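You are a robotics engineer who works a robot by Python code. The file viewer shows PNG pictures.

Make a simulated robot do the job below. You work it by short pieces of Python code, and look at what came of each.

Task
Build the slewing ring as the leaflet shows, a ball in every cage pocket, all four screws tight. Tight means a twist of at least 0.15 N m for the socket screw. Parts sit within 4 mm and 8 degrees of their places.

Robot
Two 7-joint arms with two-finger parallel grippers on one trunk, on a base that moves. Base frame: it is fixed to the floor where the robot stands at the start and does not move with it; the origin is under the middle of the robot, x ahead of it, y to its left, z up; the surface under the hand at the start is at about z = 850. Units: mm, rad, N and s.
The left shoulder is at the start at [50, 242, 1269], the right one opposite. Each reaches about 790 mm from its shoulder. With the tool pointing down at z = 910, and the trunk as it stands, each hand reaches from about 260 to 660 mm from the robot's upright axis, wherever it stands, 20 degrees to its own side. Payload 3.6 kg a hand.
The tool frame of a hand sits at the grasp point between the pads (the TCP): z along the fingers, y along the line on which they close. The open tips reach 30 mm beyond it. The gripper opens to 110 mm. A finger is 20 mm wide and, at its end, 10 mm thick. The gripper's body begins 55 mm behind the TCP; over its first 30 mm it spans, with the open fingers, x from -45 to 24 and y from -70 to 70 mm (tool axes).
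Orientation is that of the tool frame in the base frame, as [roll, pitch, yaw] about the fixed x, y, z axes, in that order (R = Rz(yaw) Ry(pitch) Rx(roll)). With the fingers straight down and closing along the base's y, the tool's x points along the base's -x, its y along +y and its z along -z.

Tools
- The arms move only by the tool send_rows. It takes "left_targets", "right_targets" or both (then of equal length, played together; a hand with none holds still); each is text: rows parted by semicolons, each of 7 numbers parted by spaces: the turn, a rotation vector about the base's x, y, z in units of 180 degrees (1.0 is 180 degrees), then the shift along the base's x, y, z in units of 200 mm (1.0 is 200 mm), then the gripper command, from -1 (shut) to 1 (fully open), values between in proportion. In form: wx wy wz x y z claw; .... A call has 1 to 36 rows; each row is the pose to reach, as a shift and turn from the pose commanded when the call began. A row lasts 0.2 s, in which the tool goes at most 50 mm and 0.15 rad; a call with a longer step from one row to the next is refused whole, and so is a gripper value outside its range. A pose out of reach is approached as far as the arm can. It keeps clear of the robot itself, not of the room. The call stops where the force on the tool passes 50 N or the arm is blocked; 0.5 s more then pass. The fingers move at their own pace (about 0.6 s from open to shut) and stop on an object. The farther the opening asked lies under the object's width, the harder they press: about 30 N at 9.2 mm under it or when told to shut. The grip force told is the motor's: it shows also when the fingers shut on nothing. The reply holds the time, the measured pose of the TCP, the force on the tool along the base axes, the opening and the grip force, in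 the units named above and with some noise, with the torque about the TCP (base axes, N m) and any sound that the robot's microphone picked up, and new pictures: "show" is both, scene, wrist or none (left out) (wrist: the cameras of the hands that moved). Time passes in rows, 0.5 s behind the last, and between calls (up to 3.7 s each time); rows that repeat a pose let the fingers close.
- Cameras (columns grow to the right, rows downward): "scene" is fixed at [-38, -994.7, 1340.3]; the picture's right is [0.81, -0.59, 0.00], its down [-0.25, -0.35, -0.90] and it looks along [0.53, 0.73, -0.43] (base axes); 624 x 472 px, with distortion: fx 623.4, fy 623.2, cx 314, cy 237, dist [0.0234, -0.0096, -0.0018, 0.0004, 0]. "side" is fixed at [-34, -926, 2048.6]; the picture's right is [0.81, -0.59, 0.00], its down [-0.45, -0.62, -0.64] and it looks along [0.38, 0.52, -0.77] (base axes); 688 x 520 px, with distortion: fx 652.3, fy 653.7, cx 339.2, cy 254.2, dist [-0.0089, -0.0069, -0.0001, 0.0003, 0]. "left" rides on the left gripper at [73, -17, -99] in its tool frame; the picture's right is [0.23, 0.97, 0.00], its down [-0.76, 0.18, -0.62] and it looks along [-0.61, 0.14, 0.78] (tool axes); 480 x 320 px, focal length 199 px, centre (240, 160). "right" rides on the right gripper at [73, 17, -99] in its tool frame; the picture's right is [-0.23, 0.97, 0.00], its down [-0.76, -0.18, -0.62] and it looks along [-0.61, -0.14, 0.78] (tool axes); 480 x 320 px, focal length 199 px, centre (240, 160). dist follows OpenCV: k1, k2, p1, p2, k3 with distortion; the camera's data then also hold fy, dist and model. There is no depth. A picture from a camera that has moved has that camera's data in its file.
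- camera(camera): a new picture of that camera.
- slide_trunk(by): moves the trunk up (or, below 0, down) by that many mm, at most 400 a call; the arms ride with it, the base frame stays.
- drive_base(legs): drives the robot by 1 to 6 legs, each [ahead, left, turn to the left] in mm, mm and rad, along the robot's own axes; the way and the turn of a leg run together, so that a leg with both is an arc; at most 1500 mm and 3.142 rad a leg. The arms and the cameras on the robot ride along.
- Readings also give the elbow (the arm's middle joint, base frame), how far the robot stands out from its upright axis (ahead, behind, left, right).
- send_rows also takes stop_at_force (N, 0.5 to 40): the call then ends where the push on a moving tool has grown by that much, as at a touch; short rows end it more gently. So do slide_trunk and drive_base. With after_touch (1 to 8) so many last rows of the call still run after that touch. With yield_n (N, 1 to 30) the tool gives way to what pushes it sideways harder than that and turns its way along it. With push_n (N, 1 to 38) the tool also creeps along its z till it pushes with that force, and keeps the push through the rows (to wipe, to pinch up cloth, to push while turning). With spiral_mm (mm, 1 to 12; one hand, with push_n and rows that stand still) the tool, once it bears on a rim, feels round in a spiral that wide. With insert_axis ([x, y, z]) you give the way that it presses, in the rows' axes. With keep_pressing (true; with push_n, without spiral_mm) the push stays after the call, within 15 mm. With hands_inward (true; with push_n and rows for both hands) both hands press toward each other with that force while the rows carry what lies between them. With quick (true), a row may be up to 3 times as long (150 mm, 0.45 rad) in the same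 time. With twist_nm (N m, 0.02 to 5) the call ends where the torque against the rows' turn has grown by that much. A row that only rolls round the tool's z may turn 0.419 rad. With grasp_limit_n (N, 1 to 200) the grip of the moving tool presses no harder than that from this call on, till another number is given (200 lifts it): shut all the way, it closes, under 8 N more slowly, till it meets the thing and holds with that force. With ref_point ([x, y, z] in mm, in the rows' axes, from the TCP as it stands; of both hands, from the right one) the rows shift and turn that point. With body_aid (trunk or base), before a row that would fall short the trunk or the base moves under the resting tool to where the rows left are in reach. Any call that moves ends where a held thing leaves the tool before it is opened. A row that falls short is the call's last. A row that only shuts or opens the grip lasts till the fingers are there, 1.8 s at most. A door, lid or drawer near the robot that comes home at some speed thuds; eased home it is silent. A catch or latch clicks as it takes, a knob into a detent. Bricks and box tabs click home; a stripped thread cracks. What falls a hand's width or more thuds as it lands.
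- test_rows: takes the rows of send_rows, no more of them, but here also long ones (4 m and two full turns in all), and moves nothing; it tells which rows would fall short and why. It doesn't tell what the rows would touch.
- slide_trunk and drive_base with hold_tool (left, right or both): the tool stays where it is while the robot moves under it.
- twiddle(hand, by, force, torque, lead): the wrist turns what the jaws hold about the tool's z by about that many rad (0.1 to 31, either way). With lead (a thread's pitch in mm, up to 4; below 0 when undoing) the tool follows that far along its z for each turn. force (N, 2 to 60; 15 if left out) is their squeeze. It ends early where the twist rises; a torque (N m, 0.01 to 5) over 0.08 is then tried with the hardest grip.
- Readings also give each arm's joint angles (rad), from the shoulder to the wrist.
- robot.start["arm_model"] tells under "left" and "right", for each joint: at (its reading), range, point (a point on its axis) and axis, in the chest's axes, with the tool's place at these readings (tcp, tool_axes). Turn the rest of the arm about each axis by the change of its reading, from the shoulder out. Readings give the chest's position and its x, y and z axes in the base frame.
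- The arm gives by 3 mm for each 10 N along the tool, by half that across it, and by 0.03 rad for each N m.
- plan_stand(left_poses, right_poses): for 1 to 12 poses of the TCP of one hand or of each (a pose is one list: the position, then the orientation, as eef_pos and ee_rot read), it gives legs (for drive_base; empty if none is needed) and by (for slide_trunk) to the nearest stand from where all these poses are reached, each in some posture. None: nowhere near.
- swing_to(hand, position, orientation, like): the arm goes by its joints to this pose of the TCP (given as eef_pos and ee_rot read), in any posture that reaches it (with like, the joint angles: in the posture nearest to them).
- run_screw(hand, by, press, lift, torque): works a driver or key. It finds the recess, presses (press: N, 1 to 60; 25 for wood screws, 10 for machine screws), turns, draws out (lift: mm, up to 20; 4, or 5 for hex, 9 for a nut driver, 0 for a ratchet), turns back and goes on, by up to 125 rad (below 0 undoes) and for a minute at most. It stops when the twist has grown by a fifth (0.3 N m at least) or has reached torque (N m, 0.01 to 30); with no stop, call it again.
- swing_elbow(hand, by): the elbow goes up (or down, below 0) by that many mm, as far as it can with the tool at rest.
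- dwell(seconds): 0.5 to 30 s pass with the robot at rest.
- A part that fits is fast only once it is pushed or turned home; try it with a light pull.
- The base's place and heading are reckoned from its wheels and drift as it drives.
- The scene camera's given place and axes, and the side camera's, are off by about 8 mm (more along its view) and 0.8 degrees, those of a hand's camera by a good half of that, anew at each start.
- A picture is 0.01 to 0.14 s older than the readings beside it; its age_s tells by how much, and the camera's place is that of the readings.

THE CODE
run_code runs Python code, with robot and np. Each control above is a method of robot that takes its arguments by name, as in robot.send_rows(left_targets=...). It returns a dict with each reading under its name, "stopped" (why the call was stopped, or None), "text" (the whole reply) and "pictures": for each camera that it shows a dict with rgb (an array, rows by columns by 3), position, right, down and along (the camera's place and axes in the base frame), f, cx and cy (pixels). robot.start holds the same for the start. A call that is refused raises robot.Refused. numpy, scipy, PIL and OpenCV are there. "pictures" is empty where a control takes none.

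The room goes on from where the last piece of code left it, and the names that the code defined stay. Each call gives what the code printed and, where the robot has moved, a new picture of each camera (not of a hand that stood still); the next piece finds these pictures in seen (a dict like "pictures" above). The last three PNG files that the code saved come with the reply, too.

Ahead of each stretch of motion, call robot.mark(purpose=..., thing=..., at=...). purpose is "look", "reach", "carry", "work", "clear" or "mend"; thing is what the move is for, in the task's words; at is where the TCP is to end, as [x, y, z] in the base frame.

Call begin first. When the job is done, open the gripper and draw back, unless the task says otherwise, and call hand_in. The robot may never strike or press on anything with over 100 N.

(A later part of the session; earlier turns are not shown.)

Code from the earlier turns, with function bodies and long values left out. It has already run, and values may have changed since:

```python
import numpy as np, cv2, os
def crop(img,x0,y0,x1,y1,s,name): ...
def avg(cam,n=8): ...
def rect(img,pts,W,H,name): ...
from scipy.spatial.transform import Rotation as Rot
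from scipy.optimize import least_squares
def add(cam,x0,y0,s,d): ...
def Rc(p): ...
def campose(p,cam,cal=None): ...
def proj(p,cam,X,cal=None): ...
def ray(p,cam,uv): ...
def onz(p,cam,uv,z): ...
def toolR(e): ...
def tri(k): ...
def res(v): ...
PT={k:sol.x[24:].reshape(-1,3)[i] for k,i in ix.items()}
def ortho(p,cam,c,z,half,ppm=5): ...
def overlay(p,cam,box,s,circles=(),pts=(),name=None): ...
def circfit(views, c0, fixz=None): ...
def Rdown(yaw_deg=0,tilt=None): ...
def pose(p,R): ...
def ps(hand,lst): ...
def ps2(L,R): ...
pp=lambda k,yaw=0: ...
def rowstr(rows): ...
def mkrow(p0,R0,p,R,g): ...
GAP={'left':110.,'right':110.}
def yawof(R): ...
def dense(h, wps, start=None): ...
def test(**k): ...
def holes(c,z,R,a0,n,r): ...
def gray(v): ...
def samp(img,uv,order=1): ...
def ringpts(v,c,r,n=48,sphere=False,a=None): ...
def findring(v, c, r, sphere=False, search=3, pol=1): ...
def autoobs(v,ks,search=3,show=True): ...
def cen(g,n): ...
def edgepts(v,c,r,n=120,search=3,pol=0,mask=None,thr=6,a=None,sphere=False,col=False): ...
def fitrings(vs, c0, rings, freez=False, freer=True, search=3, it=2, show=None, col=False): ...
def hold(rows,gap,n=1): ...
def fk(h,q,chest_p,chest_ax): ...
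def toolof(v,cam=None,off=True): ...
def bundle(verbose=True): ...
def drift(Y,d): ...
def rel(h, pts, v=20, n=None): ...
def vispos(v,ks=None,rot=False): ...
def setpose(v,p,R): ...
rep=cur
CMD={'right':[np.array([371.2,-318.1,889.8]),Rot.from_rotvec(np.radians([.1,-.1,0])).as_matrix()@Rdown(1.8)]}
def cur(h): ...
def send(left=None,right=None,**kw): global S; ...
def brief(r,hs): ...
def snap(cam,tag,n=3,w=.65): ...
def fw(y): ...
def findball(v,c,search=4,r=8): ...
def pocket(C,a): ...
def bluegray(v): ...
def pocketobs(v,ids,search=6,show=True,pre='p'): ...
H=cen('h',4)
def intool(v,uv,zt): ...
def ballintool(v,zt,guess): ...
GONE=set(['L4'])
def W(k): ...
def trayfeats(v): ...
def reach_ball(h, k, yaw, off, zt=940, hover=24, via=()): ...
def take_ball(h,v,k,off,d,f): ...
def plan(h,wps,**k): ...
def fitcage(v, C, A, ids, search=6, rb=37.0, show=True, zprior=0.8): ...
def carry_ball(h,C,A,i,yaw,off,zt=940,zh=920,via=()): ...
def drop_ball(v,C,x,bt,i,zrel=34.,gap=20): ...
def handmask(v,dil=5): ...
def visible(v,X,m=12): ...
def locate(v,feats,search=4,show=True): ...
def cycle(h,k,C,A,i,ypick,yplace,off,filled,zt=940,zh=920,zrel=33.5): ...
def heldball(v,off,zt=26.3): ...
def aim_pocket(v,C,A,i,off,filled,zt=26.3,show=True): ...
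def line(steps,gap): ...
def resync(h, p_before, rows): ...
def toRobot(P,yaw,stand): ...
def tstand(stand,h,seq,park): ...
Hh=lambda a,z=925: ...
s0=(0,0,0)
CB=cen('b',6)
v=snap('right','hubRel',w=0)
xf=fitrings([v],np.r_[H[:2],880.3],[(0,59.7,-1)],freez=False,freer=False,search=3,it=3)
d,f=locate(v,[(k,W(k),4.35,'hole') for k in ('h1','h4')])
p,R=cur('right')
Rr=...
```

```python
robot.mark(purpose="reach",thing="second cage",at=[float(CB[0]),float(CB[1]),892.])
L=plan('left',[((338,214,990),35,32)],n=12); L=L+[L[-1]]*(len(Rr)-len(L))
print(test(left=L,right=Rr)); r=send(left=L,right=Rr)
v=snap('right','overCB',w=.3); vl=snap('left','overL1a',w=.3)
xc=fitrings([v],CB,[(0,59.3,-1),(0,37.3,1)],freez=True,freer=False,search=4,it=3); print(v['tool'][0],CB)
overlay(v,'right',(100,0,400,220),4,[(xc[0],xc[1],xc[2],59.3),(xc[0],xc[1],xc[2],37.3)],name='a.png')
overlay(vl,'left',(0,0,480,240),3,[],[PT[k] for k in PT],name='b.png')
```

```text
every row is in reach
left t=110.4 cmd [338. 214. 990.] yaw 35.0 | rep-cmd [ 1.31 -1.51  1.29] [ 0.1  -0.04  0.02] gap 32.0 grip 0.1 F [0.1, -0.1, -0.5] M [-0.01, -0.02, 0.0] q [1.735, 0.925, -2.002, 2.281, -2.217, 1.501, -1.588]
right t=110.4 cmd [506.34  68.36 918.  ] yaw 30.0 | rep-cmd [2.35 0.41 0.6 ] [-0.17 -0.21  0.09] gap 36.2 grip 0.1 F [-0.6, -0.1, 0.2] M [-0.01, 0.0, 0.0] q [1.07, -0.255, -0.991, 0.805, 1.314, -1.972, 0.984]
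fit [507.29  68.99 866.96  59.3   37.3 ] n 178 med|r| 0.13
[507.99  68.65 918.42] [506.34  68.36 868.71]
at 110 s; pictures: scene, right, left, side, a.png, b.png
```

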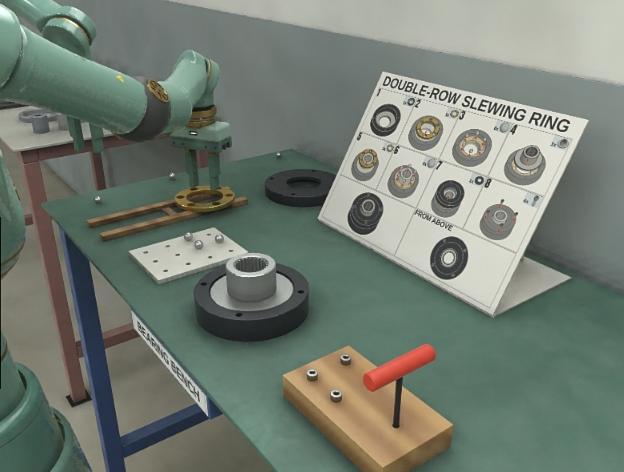

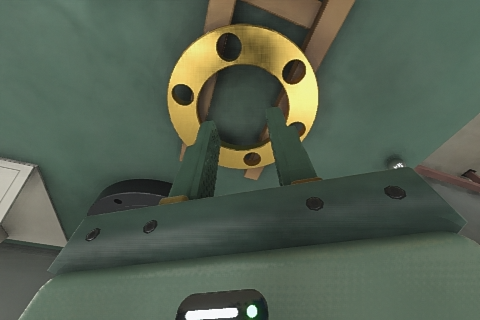

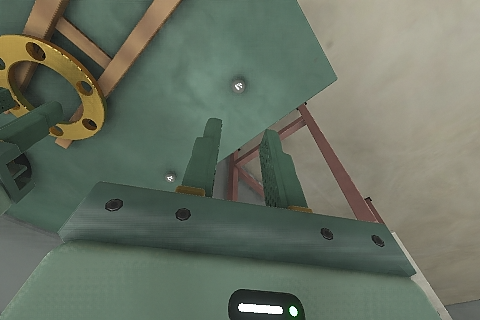

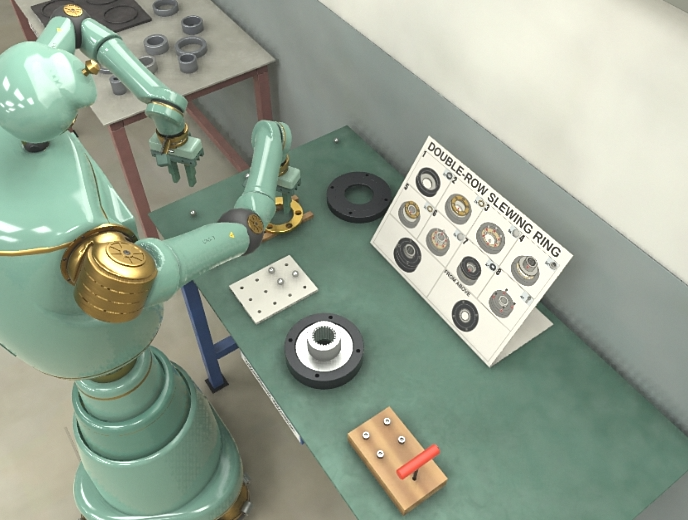

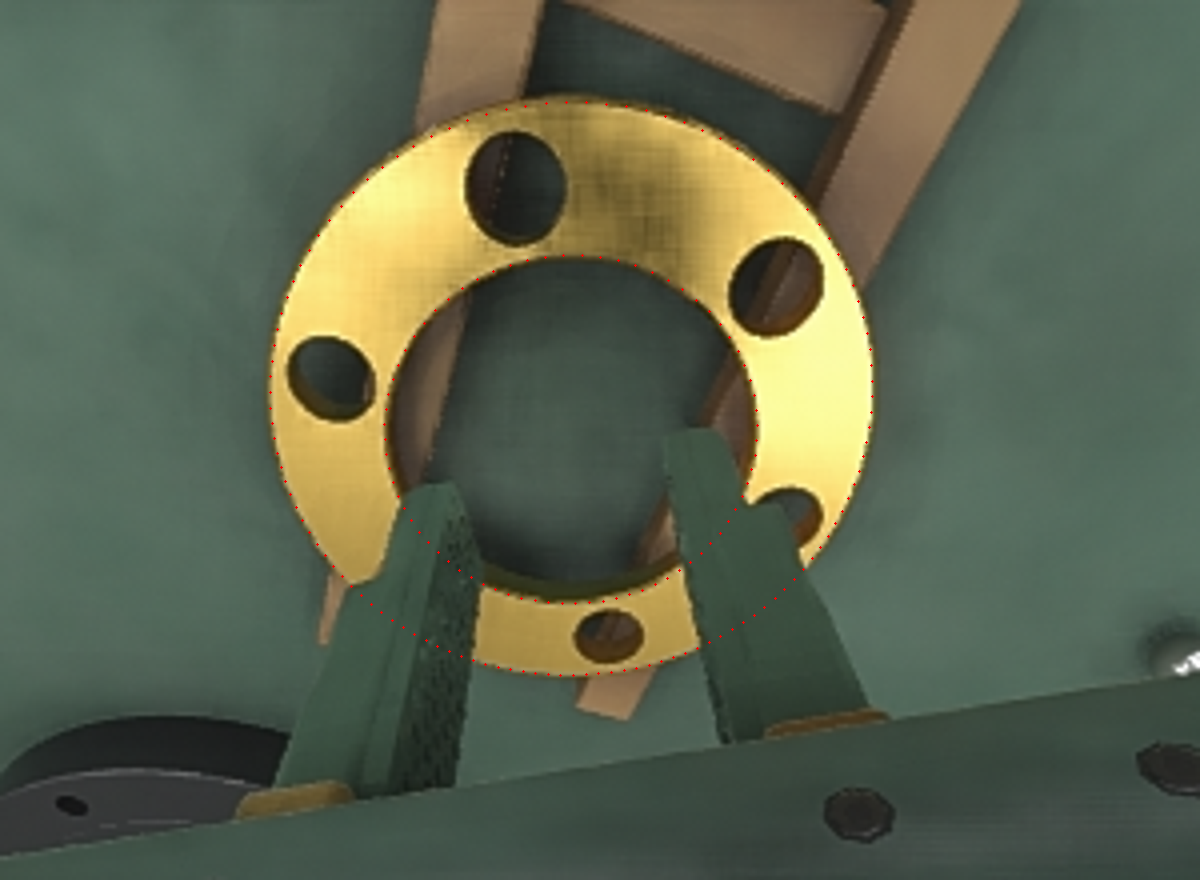

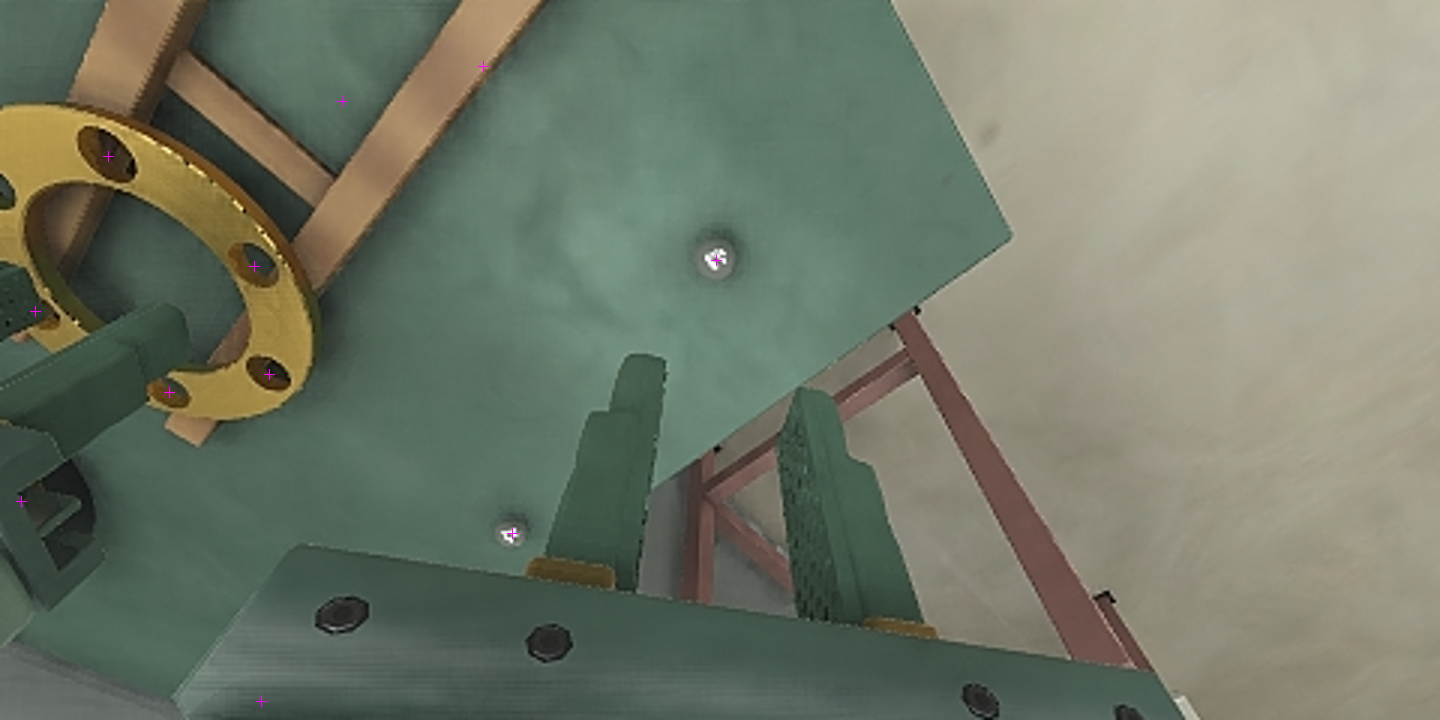

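```python
p,R=cur('right'); sh=xc[:3]-v['tool'][0]+[0,0,25.0]; print(sh)
rows=hold(plan('right',[(p+sh,None,44)],v=16),66)
r=send(right=rows)
if 52<r['right_finger_gap']<56:
    robot.mark(purpose="carry",thing="second cage",at=[371.6,-318.7,954.])
    CMD['right'][0]=rep('right')[0]*.5+CMD['right'][0]*.5
    p,R=cur('right'); HB=np.array([371.7,-318.8,922.])
    rows=plan('right',[((p[0],p[1],935),None,66,25),((470,-80,985),20,66,60),((HB[0],HB[1],985),2,66,22),((HB[0],HB[1],963),2,66)],v=38)
    print(test(right=rows)); r=send(right=rows)
    v=snap('right','CBoverHub',w=.3); p,R=v['tool']
    xc=fitrings([v],p-[0,0,25],[(0,59.3,-1),(0,37.3,1)],freez=True,freer=False,search=3,it=3); print('in tool',R.T@(xc[:3]-p))
    overlay(v,'right',(100,0,400,220),4.5,[(xc[0],xc[1],xc[2],59.3),(HB[0],HB[1],HB[2],35.3),(HB[0],HB[1],HB[2],25.1),(H[0],H[1],H[2],82.5)]+holes(H,H[2],72,43.5,4,4.3),name='a.png')
```

```text
[ -0.7    0.34 -26.46]
right t=116.3 cmd [505.64  68.7  891.54] yaw 30.0 | rep-cmd [0.74 0.42 1.1 ] [-0.13 -0.07  0.  ] gap 54.0 grip 0.0 F [-0.2, -1.0, 3.7] M [-0.04, 0.0, 0.0] q [1.058, -0.283, -1.011, 0.703, 1.253, -1.855, 0.897]
every row is in reach
right t=120.9 cmd [ 371.7 -318.8  963. ] yaw 2.0 | rep-cmd [-0.08 -4.3  -1.4 ] [-0.19 -0.11  0.21] gap 54.3 grip 0.0 F [1.0, 0.1, -5.0] M [0.02, 0.03, -0.01] q [0.541, 1.047, -0.637, 2.094, 1.826, -2.107, 1.452]
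fit [ 371.71 -321.88  936.53   59.3    37.3 ] n 154 med|r| 0.17
in tool [-0.05 -0.18 25.53]
at 123 s; pictures: scene, right, side, a.png
```

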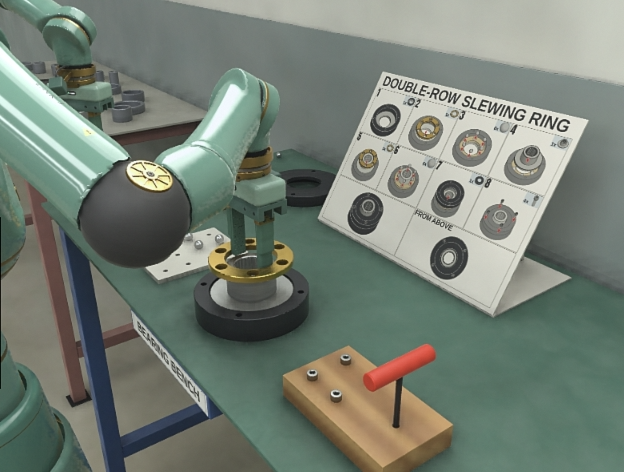

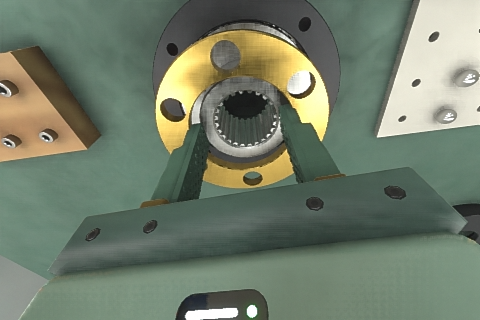

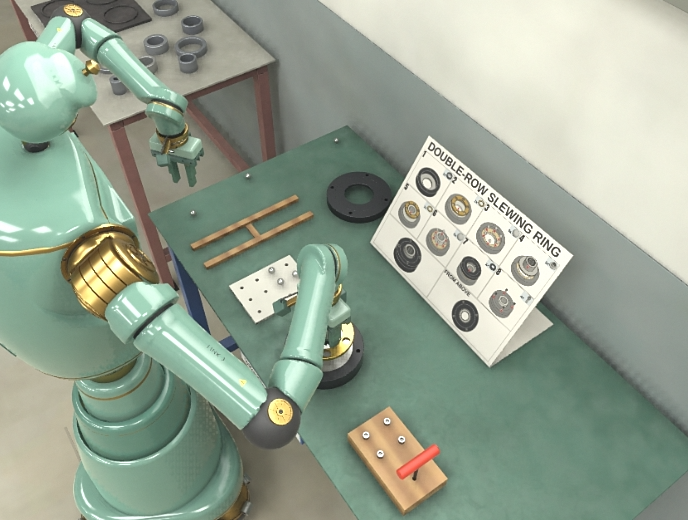

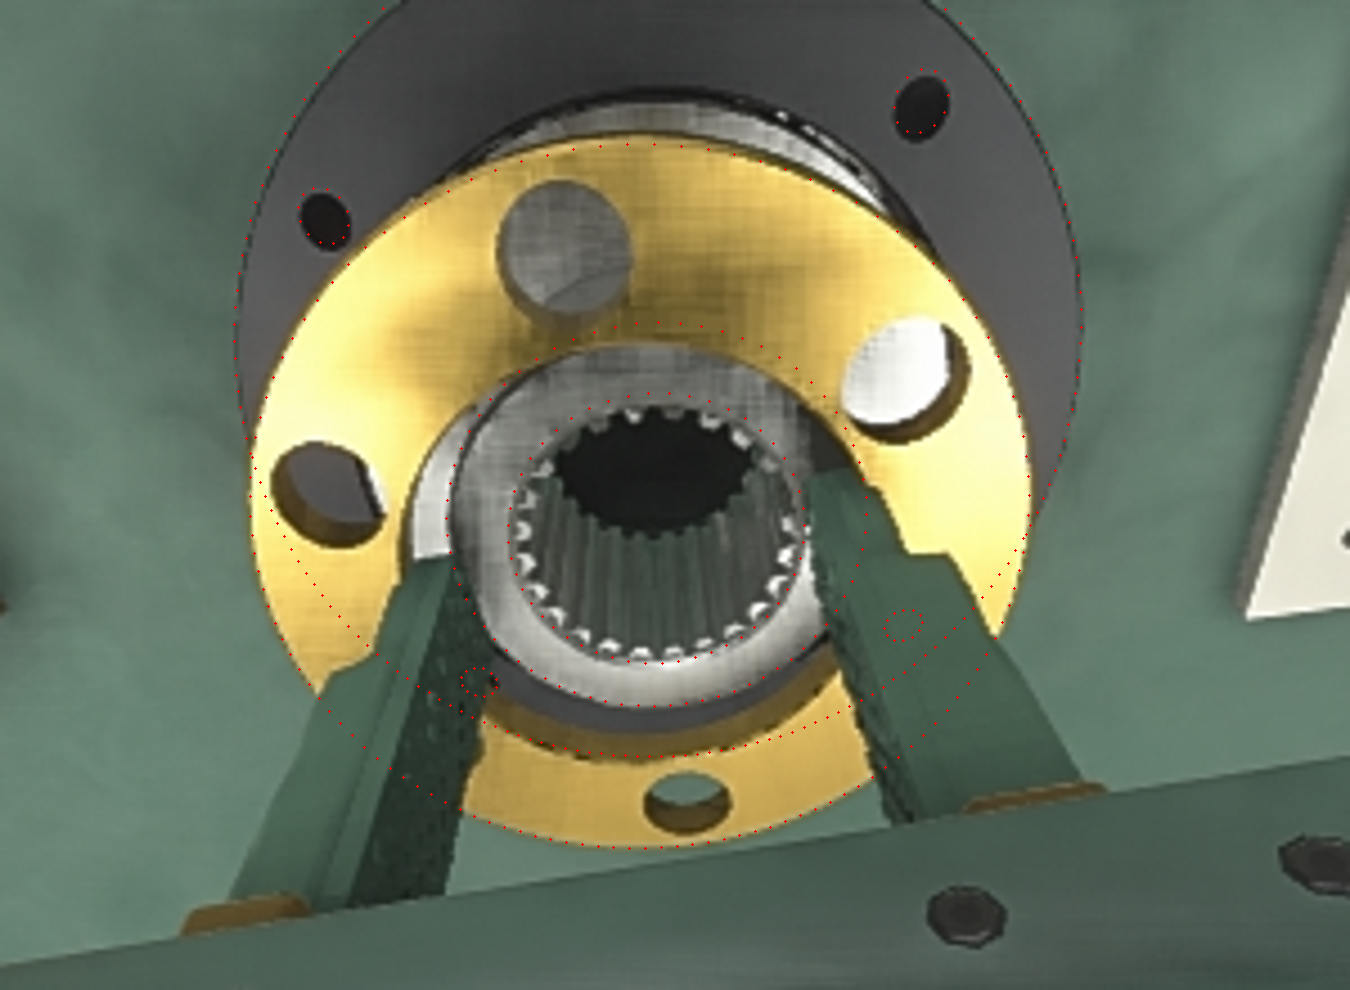

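```python
HB=np.array([371.7,-318.8,922.])
for i in range(3):
    v=snap('right','CBoverHub',w=0,n=2); p,R=v['tool']
    xc=fitrings([v],p-[0,0,25.5],[(0,59.3,-1),(0,37.3,1)],freez=True,freer=False,search=3,it=2)
    d,f=locate(v,[(k,W(k),4.35,'hole') for k in ('h1','h4')]+trayfeats(v),show=False)
    xb=fitrings([v],HB-d,[(0,25.1,1)],freez=False,freer=True,search=3)
    print('rep',p,'vis',p+d,'boss',xb[:2]+d[:2],'cage-boss',xc[:2]-xb[:2],v['spread'])
```

```text
fit [ 371.66 -323.13  936.04   59.3    37.3 ] n 159 med|r| 0.19
fit [ 372.87 -320.23  922.03   25.1 ] n 88 med|r| 0.21
rep [ 371.59 -322.9   961.58] vis [ 370.61 -321.65  961.55] boss [ 371.88 -318.98] cage-boss [-1.21 -2.89] [0. 0. 0.]
fit [ 371.66 -323.12  936.03   59.3    37.3 ] n 159 med|r| 0.19
fit [ 372.92 -320.26  922.03   25.06] n 87 med|r| 0.2
rep [ 371.59 -322.9   961.58] vis [ 370.6  -321.65  961.55] boss [ 371.94 -319.02] cage-boss [-1.26 -2.86] [0. 0. 0.]
fit [ 371.66 -323.12  936.02   59.3    37.3 ] n 162 med|r| 0.19
fit [ 373.18 -320.23  922.04   24.87] n 80 med|r| 0.25
rep [ 371.59 -322.9   961.58] vis [ 370.61 -321.68  961.54] boss [ 372.2  -319.01] cage-boss [-1.52 -2.89] [0. 0. 0.]
at 128 s; pictures: none, as the robot has not moved
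```

```python
def cage_vs_boss():
    v=snap('right','CBoverHub',w=0,n=2); p,R=v['tool']
    xc=fitrings([v],p-[0,0,25.5],[(0,59.3,-1),(0,37.3,1)],freez=True,freer=False,search=3,it=2)
    d,f=locate(v,[(k,W(k),4.35,'hole') for k in ('h1','h4')]+trayfeats(v),show=False)
    xb=fitrings([v],HB-d,[(0,25.1,1)],freez=False,freer=False,search=3)
    print('rep',p,'vis',p+d,'boss',xb[:2]+d[:2],'cage-boss',xc[:2]-xb[:2],'cage in tool',R.T@(xc[:3]-p)); return xc[:2]-xb[:2],v
r=send(right=line([(.7,1.4,-1.2),(1.2,2.6,-2.5)],66))
e,v=cage_vs_boss()
if np.linalg.norm(e)<1.6:
    cx,cy=-e*.5
    r=send(right=line([(cx,cy,z) for z in (-2,-4,-6,-7.5,-9)],66),stop_at_force=4)
    if r['stopped']: resync('right',None,None)
    e,v=cage_vs_boss(); crop(v['rgb'],130,20,370,200,5,'a.png'); crop(snap('scene','x')['rgb'],180,220,330,350,7,'b.png')
```

```text
right t=131.1 cmd [ 372.9 -316.2  960.5] yaw 2.0 | rep-cmd [-0.34 -1.86 -2.45] [-0.18 -0.08  0.22] gap 54.3 grip 0.1 F [-0.7, -0.5, -3.0] M [0.04, -0.03, -0.01] q [0.552, 1.031, -0.648, 2.084, 1.82, -2.114, 1.459]
fit [ 372.61 -318.42  932.84   59.3    37.3 ] n 161 med|r| 0.19
fit [ 372.14 -318.91  921.35   25.1 ] n 93 med|r| 0.25
rep [ 372.59 -318.2   958.38] vis [ 372.47 -318.1   959.03] boss [ 372.02 -318.81] cage-boss [0.46 0.49] cage in tool [ 0.01 -0.18 25.54]
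right t=134.6 cmd [ 372.67 -316.44  951.5 ] yaw 2.0 | rep-cmd [ 1.35 -0.24  4.67] [-0.08 -0.11  0.23] gap 54.3 grip 0.2 F [-1.3, 0.0, 1.3] M [0.1, 0.04, -0.01] q [0.532, 1.014, -0.63, 2.077, 1.81, -2.122, 1.454]
STOPPED stopped in row 5 (right hand): the force on the tool changed by as much as was asked; the commanded pose now lies on the row's line, as far along as the tool got
fit [ 374.01 -316.89  930.59   59.3    37.3 ] n 160 med|r| 0.18
fit [ 373.9  -317.72  922.22   25.1 ] n 91 med|r| 0.2
rep [ 373.93 -316.69  956.18] vis [ 373.1  -317.    955.95] boss [ 373.07 -318.03] cage-boss [0.11 0.82] cage in tool [-0.05 -0.19 25.59]
at 139 s; pictures: scene, right, side, a.png, b.png
```

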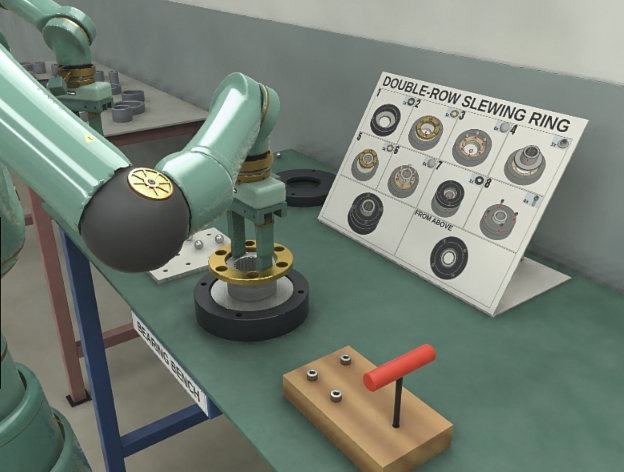

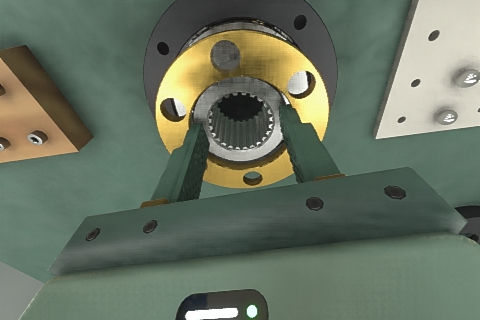

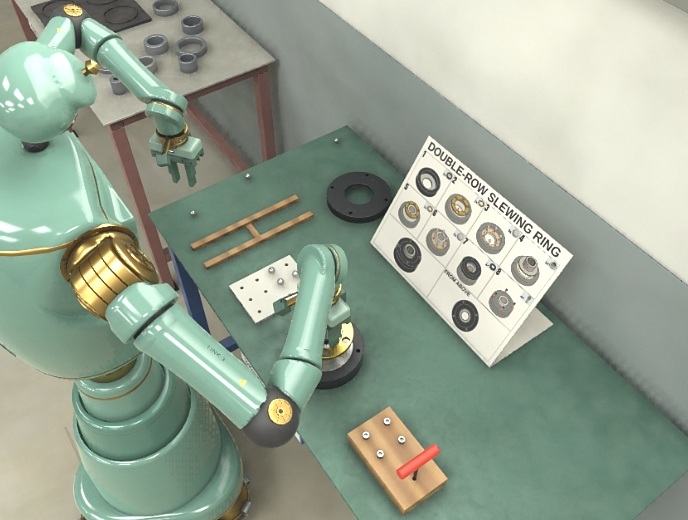

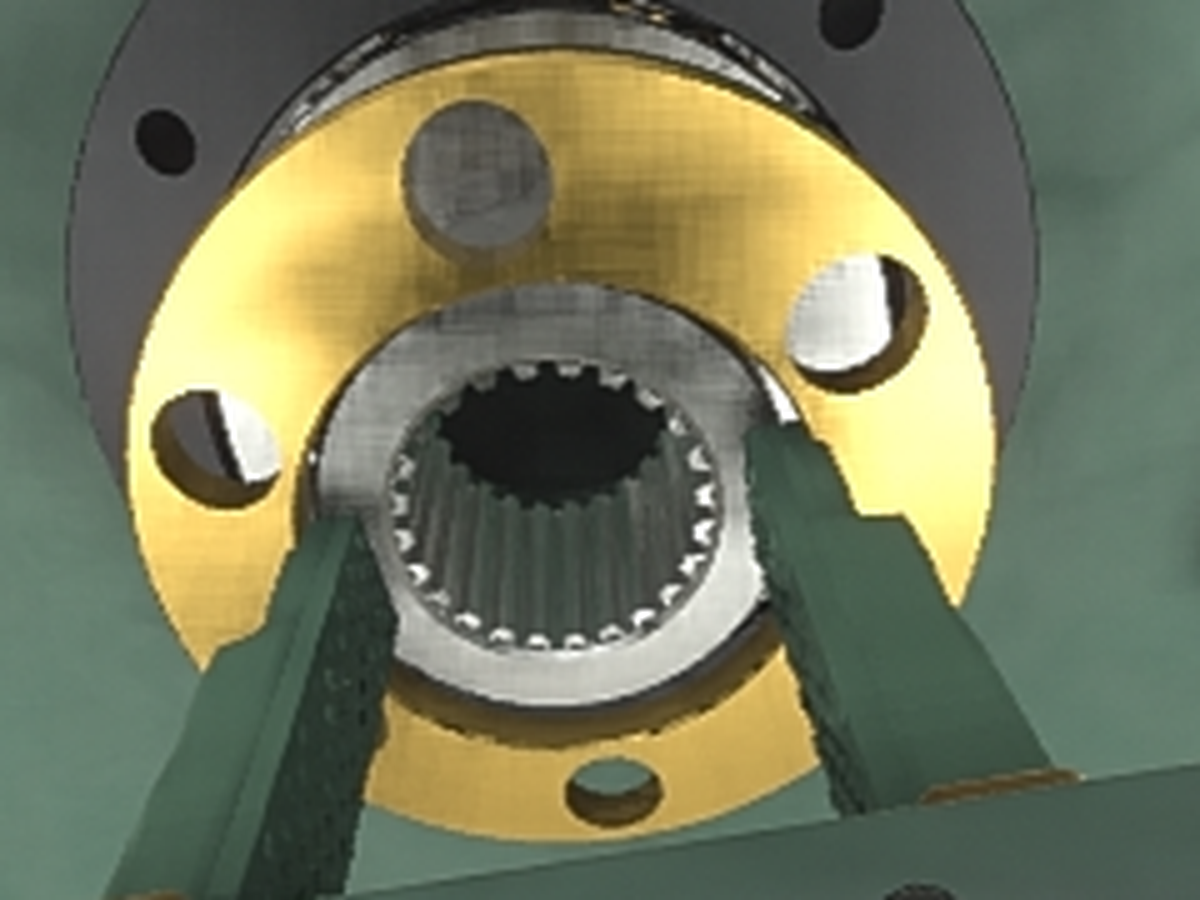

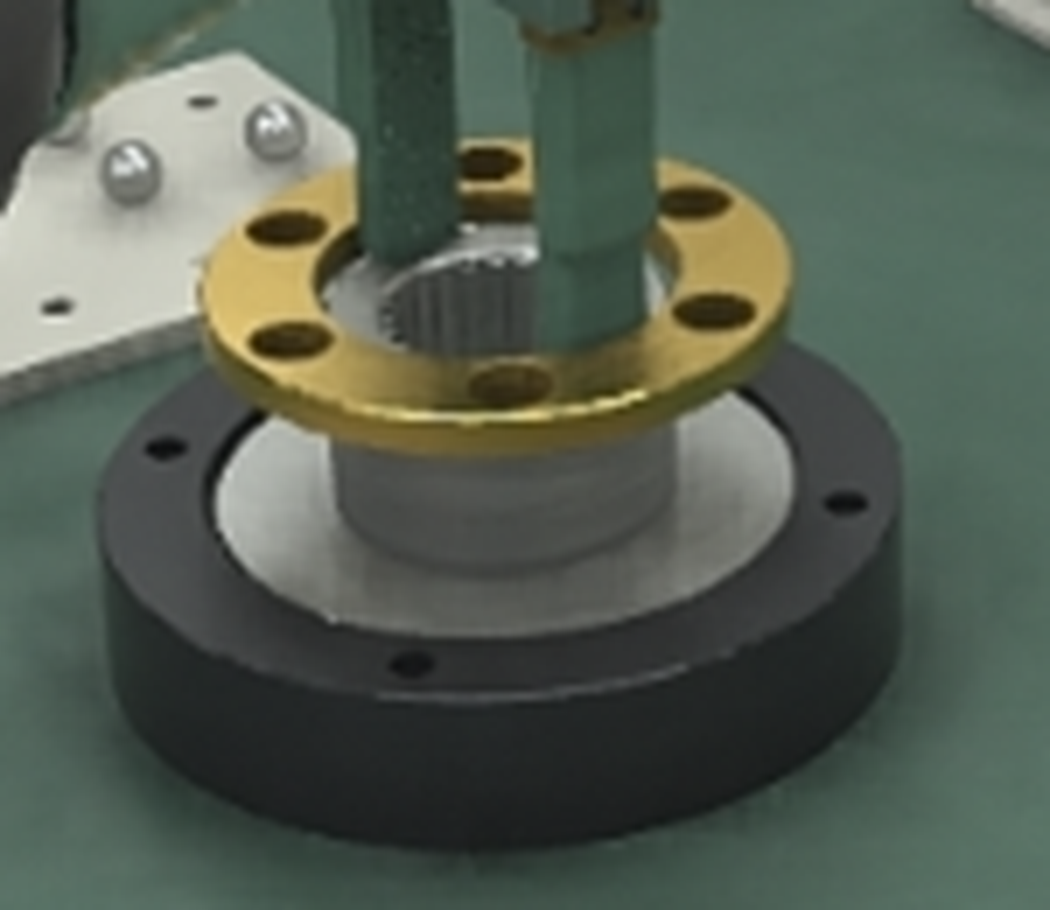

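```python
r=send(right=line([(0,0,0)],44))
v=snap('right','CBdown',w=0); vc=snap('scene','x')
crop(v['rgb'],130,0,370,200,5,'a.png'); crop(vc['rgb'],180,220,330,350,7,'b.png')
d,f=locate(v,[(k,W(k),4.35,'hole') for k in ('h1','h4')]+trayfeats(v))
```

```text
right t=141.4 cmd [ 372.67 -316.44  956.18] yaw 2.0 | rep-cmd [-1.19  0.76  0.18] [0.03 0.03 0.24] gap 44.3 grip 0.1 F [-0.4, -0.4, 1.7] M [0.02, 0.03, -0.02] q [0.531, 1.016, -0.632, 2.079, 1.812, -2.122, 1.456]
h1 [ 1.6 -2.1  1. ] 6.1 | h4 [ 0.3 -1.9  1. ] 7.0 | Te [ 1.1 -1.2  1. ] 5.3 | Tf [ 0.9 -1.   1. ] 5.8 | th3 [ 1.4 -0.8  1. ] 10.3 | eTg [ 2.  -1.4  1. ] 10.5 | eTh [ 1.6 -0.9  1. ] 10.7 | 
  shift [ 1.06 -0.88 -0.2 ] res [0.35 0.27 0.71 0.6  0.1  0.24 0.33]
at 141 s; pictures: scene, right, side, a.png, b.png
```

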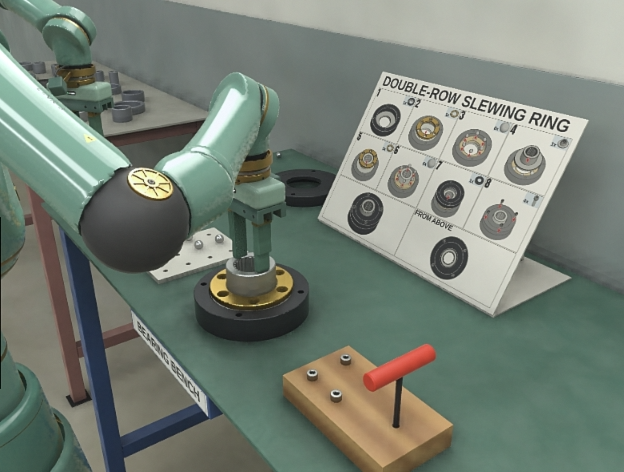

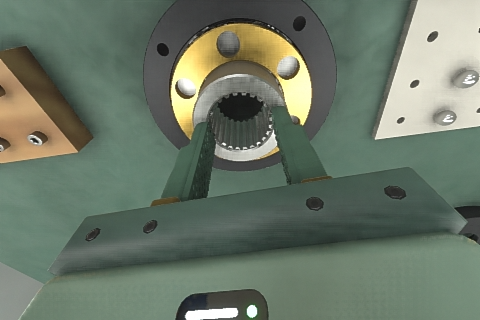

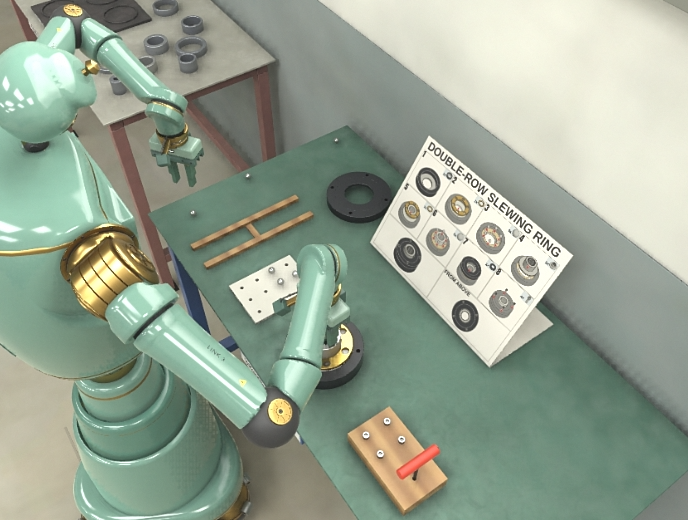

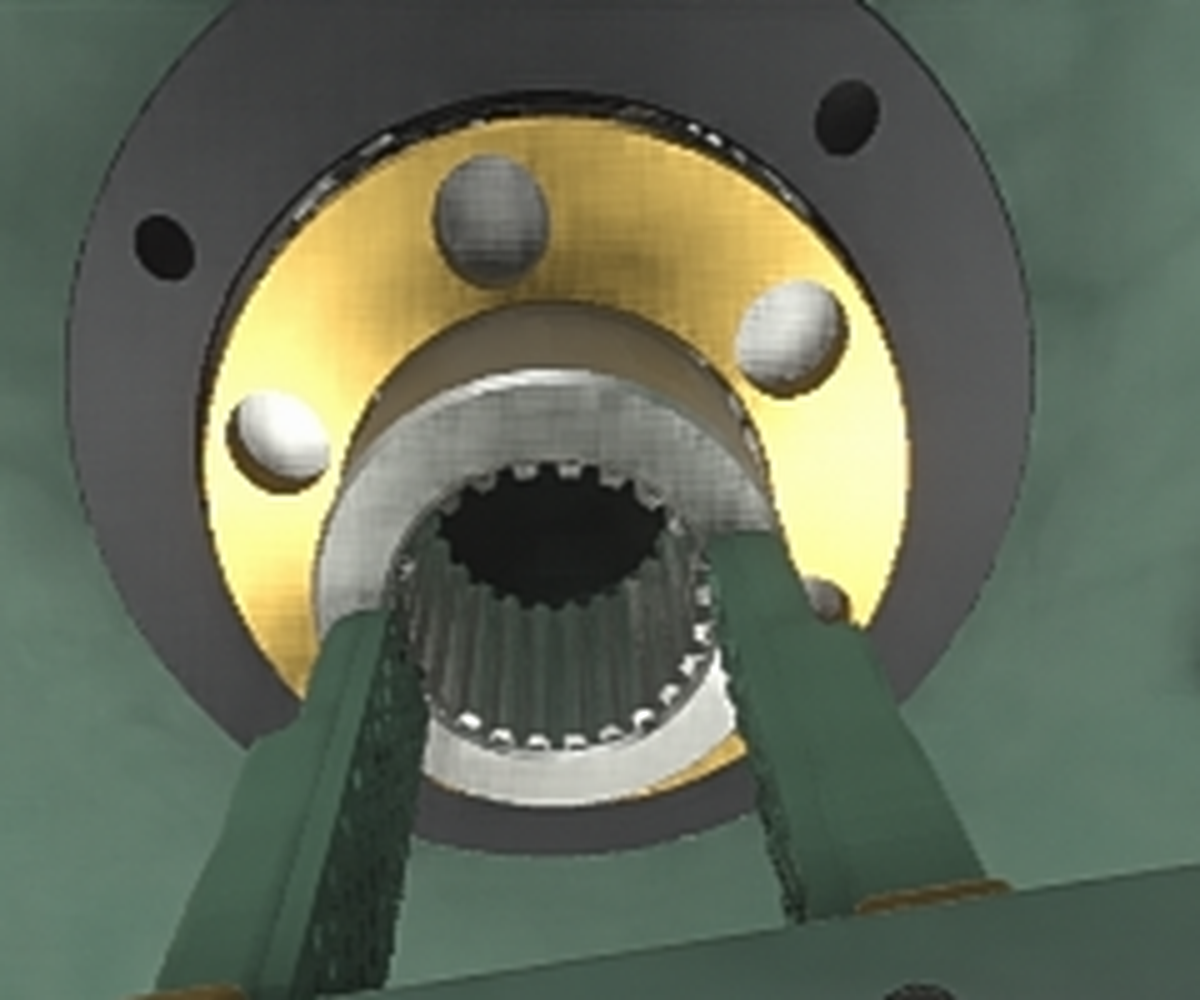

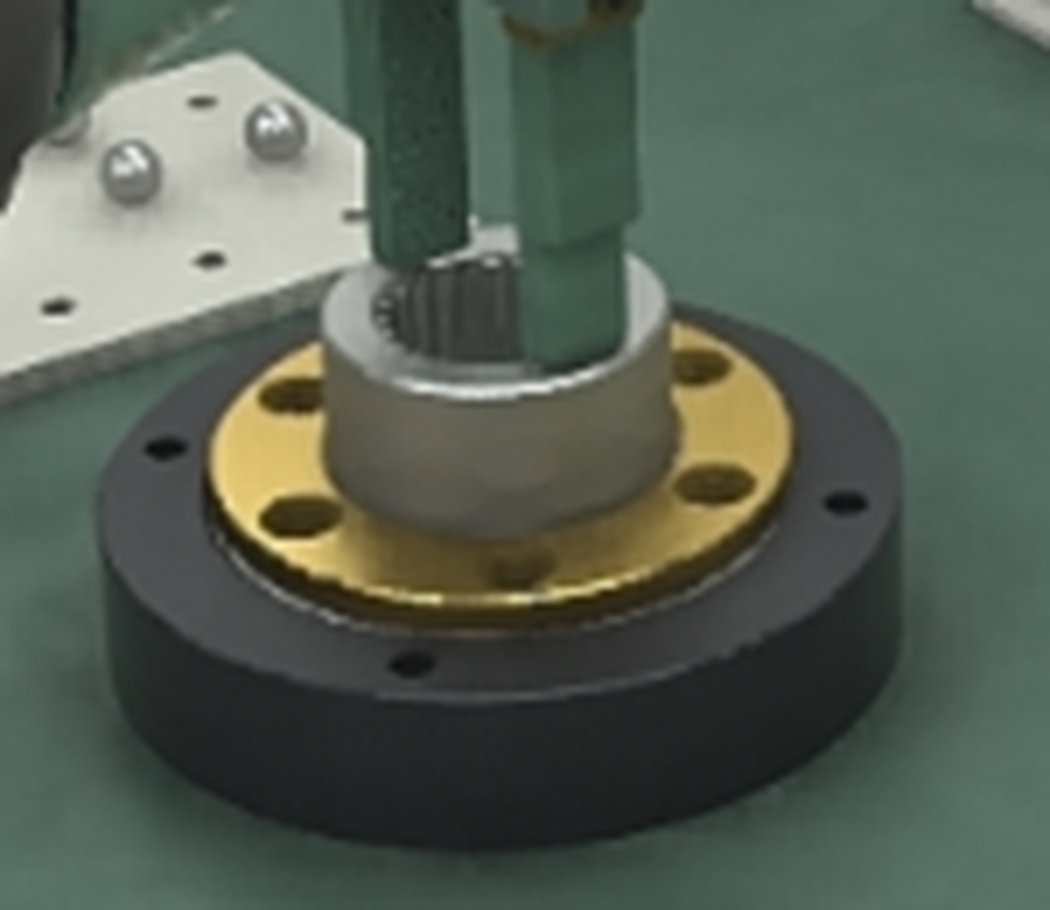

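```python
xc=fitrings([v],np.r_[372.,-318,889.3]-d,[(0,59.3,-1)],freez=True,freer=False,search=3,it=3); print(xc[:3]+d)
xs=fitrings([v,vc],np.r_[372.,-318,889.3],[(0,59.3,-1)],freez=True,freer=True,search=3,it=3)
C2=np.r_[xc[:2]+d[:2],889.5]
U,I=fitcage(v,C2-d,1.,[2,3,4]); 
s=least_squares(lambda x:np.r_[((proj(v,'right',np.array([pocket(C2-d+x[:3],x[3]+60*i) for i in I]))-U)/.3).ravel(),x[:3]/[2,2,1]],[0,0,0,1.]); print(s.x,s.fun*.3)
C2=C2+s.x[:3]*[1,1,.5]; A2=s.x[3]; print(C2,A2)
FILL2=set()
KG=.55
def fix(h,pvis): CMD[h][0]=CMD[h][0]+KG*(pvis-CMD[h][0])
def take_ball(h,v,k,off,d,f,dz=26.8):
    fix(h,v['tool'][0]+d); p,R=cur(h); b=W(k)
    if k in f: b=onz(v,h,f[k],b[2]-d[2])+d
    tgt=b-off*R[:,0]; tgt[2]=b[2]+dz; print('take',k,b,'shift',tgt-p)
    assert np.linalg.norm((tgt-p)[:2])<8
    r=send(**{h:hold(plan(h,[(np.r_[tgt[:2],p[2]-9],None,32,6),(tgt,None,26)],v=15),10)})
    GONE.add(k); return 12.5<r[h+'_finger_gap']<17
def drop_ball(v,C,x,bt,i,zrel=34.,gap=20):
    h=v['cam']; fix(h,v['tool'][0]+x[:3]); p,R=cur(h)
    t=pocket(C+[x[4],x[5],0],x[3]+60*i)-R@np.array([bt[0],0,bt[2]]); t[2]=C[2]+zrel; print('  lower by',t-p)
    assert np.linalg.norm((t-p)[:2])<7
    return send(**{h:hold(plan(h,[(np.r_[t[:2],p[2]-5],None,10,4),(t,None,10)],v=12),gap)})
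def reach_ball(h,k,yaw,off,zt=940,hover=24,via=(),z2=None):
    b=W(k); tgt=b+off*fw(yaw)+[0,0,26.8]
    robot.mark(purpose="reach",thing="ball",at=[float(a) for a in tgt])
    p,R=cur(h); z2=z2 or zt
    first=[((p[0],p[1],p[2]+24),None,GAP[h],8)] if zt-p[2]>34 else []
    rows=plan(h,first+[((p[0],p[1],zt),None,None,18),*via,((tgt[0],tgt[1],z2),yaw,32,25),(tgt+[0,0,hover],yaw,32)],v=42)
    t=test(**{h:rows})
    if t!='every row is in reach': print(t); return None
    send(**{h:rows}); return snap(h,'over'+k,w=.3)
def cycle(h,k,C,A,i,ypick,yplace,off,filled,zt=940,zh=920,zrel=34,zt0=None):
    v=reach_ball(h,k,ypick,off,zt0 or zt,z2=950)
    if v is None: return None
    d,f=locate(v,trayfeats(v))
    if len(f)<2: print('few features'); return None
    if not take_ball(h,v,k,off,d,{}): print('no ball'); return None
    v=carry_ball(h,C,A,i,yplace,off,zt,zh)
    if v is None: return None
    x,bt,good=aim_pocket(v,C,A,i,off,filled)
    overlay(v,h,(130,20,370,200),4,holes(C-x[:3]+[x[4],x[5],0],C[2]-x[2],48,x[3],6,8.4),name='h%d.png'%i)
    if not good: print('not good'); return None
    drop_ball(v,C,x,bt,i,zrel); filled.add(i)
    v=snap(h,'rel',w=0); crop(v['rgb'],130,20,370,200,4,'r%d.png'%i)
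    return x[3]
CMD['right'][0]=np.array([372.5,-316.8,955.5])
a=cycle('right','Te',C2,A2,2,-25,A2-60,-2.5,FILL2,zt=965,zh=944,zt0=978)
if a is not None: A2=a
```

```text
fit [ 371.42 -316.12  891.66   59.3 ] n 86 med|r| 0.14
[ 372.48 -317.    891.45]
fit [ 372.24 -316.26  889.93   59.96] n 182 med|r| 0.24
p 2 [0.7 0.9 1. ] 7.7 | p 3 [ 0.3 -0.3  1. ] 6.7 | p 4 [-0.3 -0.6  1. ] 7.3 | [-0.18 -0.16  0.91  0.21] [-0.24 -0.12  0.25  0.05 -0.03  0.03 -0.03 -0.02  0.27]
[ 372.29 -317.17  889.96] 0.21082062142341398
right t=144.2 cmd [ 394.52 -107.58  913.42] yaw -25.0 | rep-cmd [-0.45  0.34 -0.22] [-0.04 -0.06  0.  ] gap 32.1 grip 0.1 F [0.0, 0.0, 0.2] M [0.02, -0.02, -0.02] q [0.801, 0.457, -1.075, 1.861, 1.655, -2.241, 2.363]
Tc [0.2 0.4 1. ] 3.3 | Te [ 0.5 -1.3  1.1] 3.6 | th2 [0.1 0.2 1. ] 10.3 | th3 [0.6 0.  1. ] 10.8 | th4 [0.6 0.4 1. ] 9.0 | eTa [0.2 0.8 1. ] 9.1 | eTb [0.3 1.  1. ] 9.8 | eTd [-0.3  0.9  1. ] 9.5 | eTg [0.5 0.6 1. ] 9.6 | 
  shift [-0.46  0.15  0.15] res [0.15 0.51 0.29 0.26 0.28 0.65 0.15]
take Te [ 396.78 -108.63  862.62] shift [  0.43  -0.21 -24.  ]
right t=145.9 cmd [ 394.52 -107.58  889.42] yaw -25.0 | rep-cmd [-0.33 -0.29 -0.31] [-0.12  0.09  0.1 ] gap 14.6 grip 13.7 F [0.3, -0.7, -0.5] M [0.0, 0.02, -0.01] q [0.752, 0.443, -1.068, 1.81, 1.56, -2.175, 2.279]
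right t=148.2 cmd [ 346.88 -273.52  944.  ] yaw -59.8 | rep-cmd [-0.83 -1.19  0.6 ] [-0.19  0.1   0.01] gap 14.6 grip 13.6 F [-0.9, 0.3, 0.3] M [-0.02, 0.02, 0.01] q [0.635, 1.019, -0.869, 2.182, 1.737, -2.03, 2.679]
h1 [-1.3  0.6  1. ] 5.1 | h2 [-1.1  0.6  1. ] 6.2 | p 0 [0.1 1.4 0.9] 5.5 | p 1 [-0.7  1.9  1. ] 8.5 | 
  shift [ 0.85  0.7  -0.41] angle -0.67 cage off [ 0.21 -0.39] res [0.12 0.04 1.37 0.25] ball [-2.4  -0.04 26.3 ] [-0.08 -0.1   1.  ] 4.3
  held [-2.5 -0.1 26.3] 8.7
  lower by [  0.7    0.05 -20.05]
right t=149.7 cmd [ 347.73 -273.54  923.96] yaw -59.8 | rep-cmd [-0.92  0.85 -1.29] [-0.14  0.04  0.14] gap 19.4 grip 0.0 F [-0.2, -0.7, 0.7] M [-0.02, -0.02, 0.0] q [0.593, 0.997, -0.874, 2.142, 1.66, -1.983, 2.63]
at 150 s; pictures: scene, right, side, h2.png, r2.png
```

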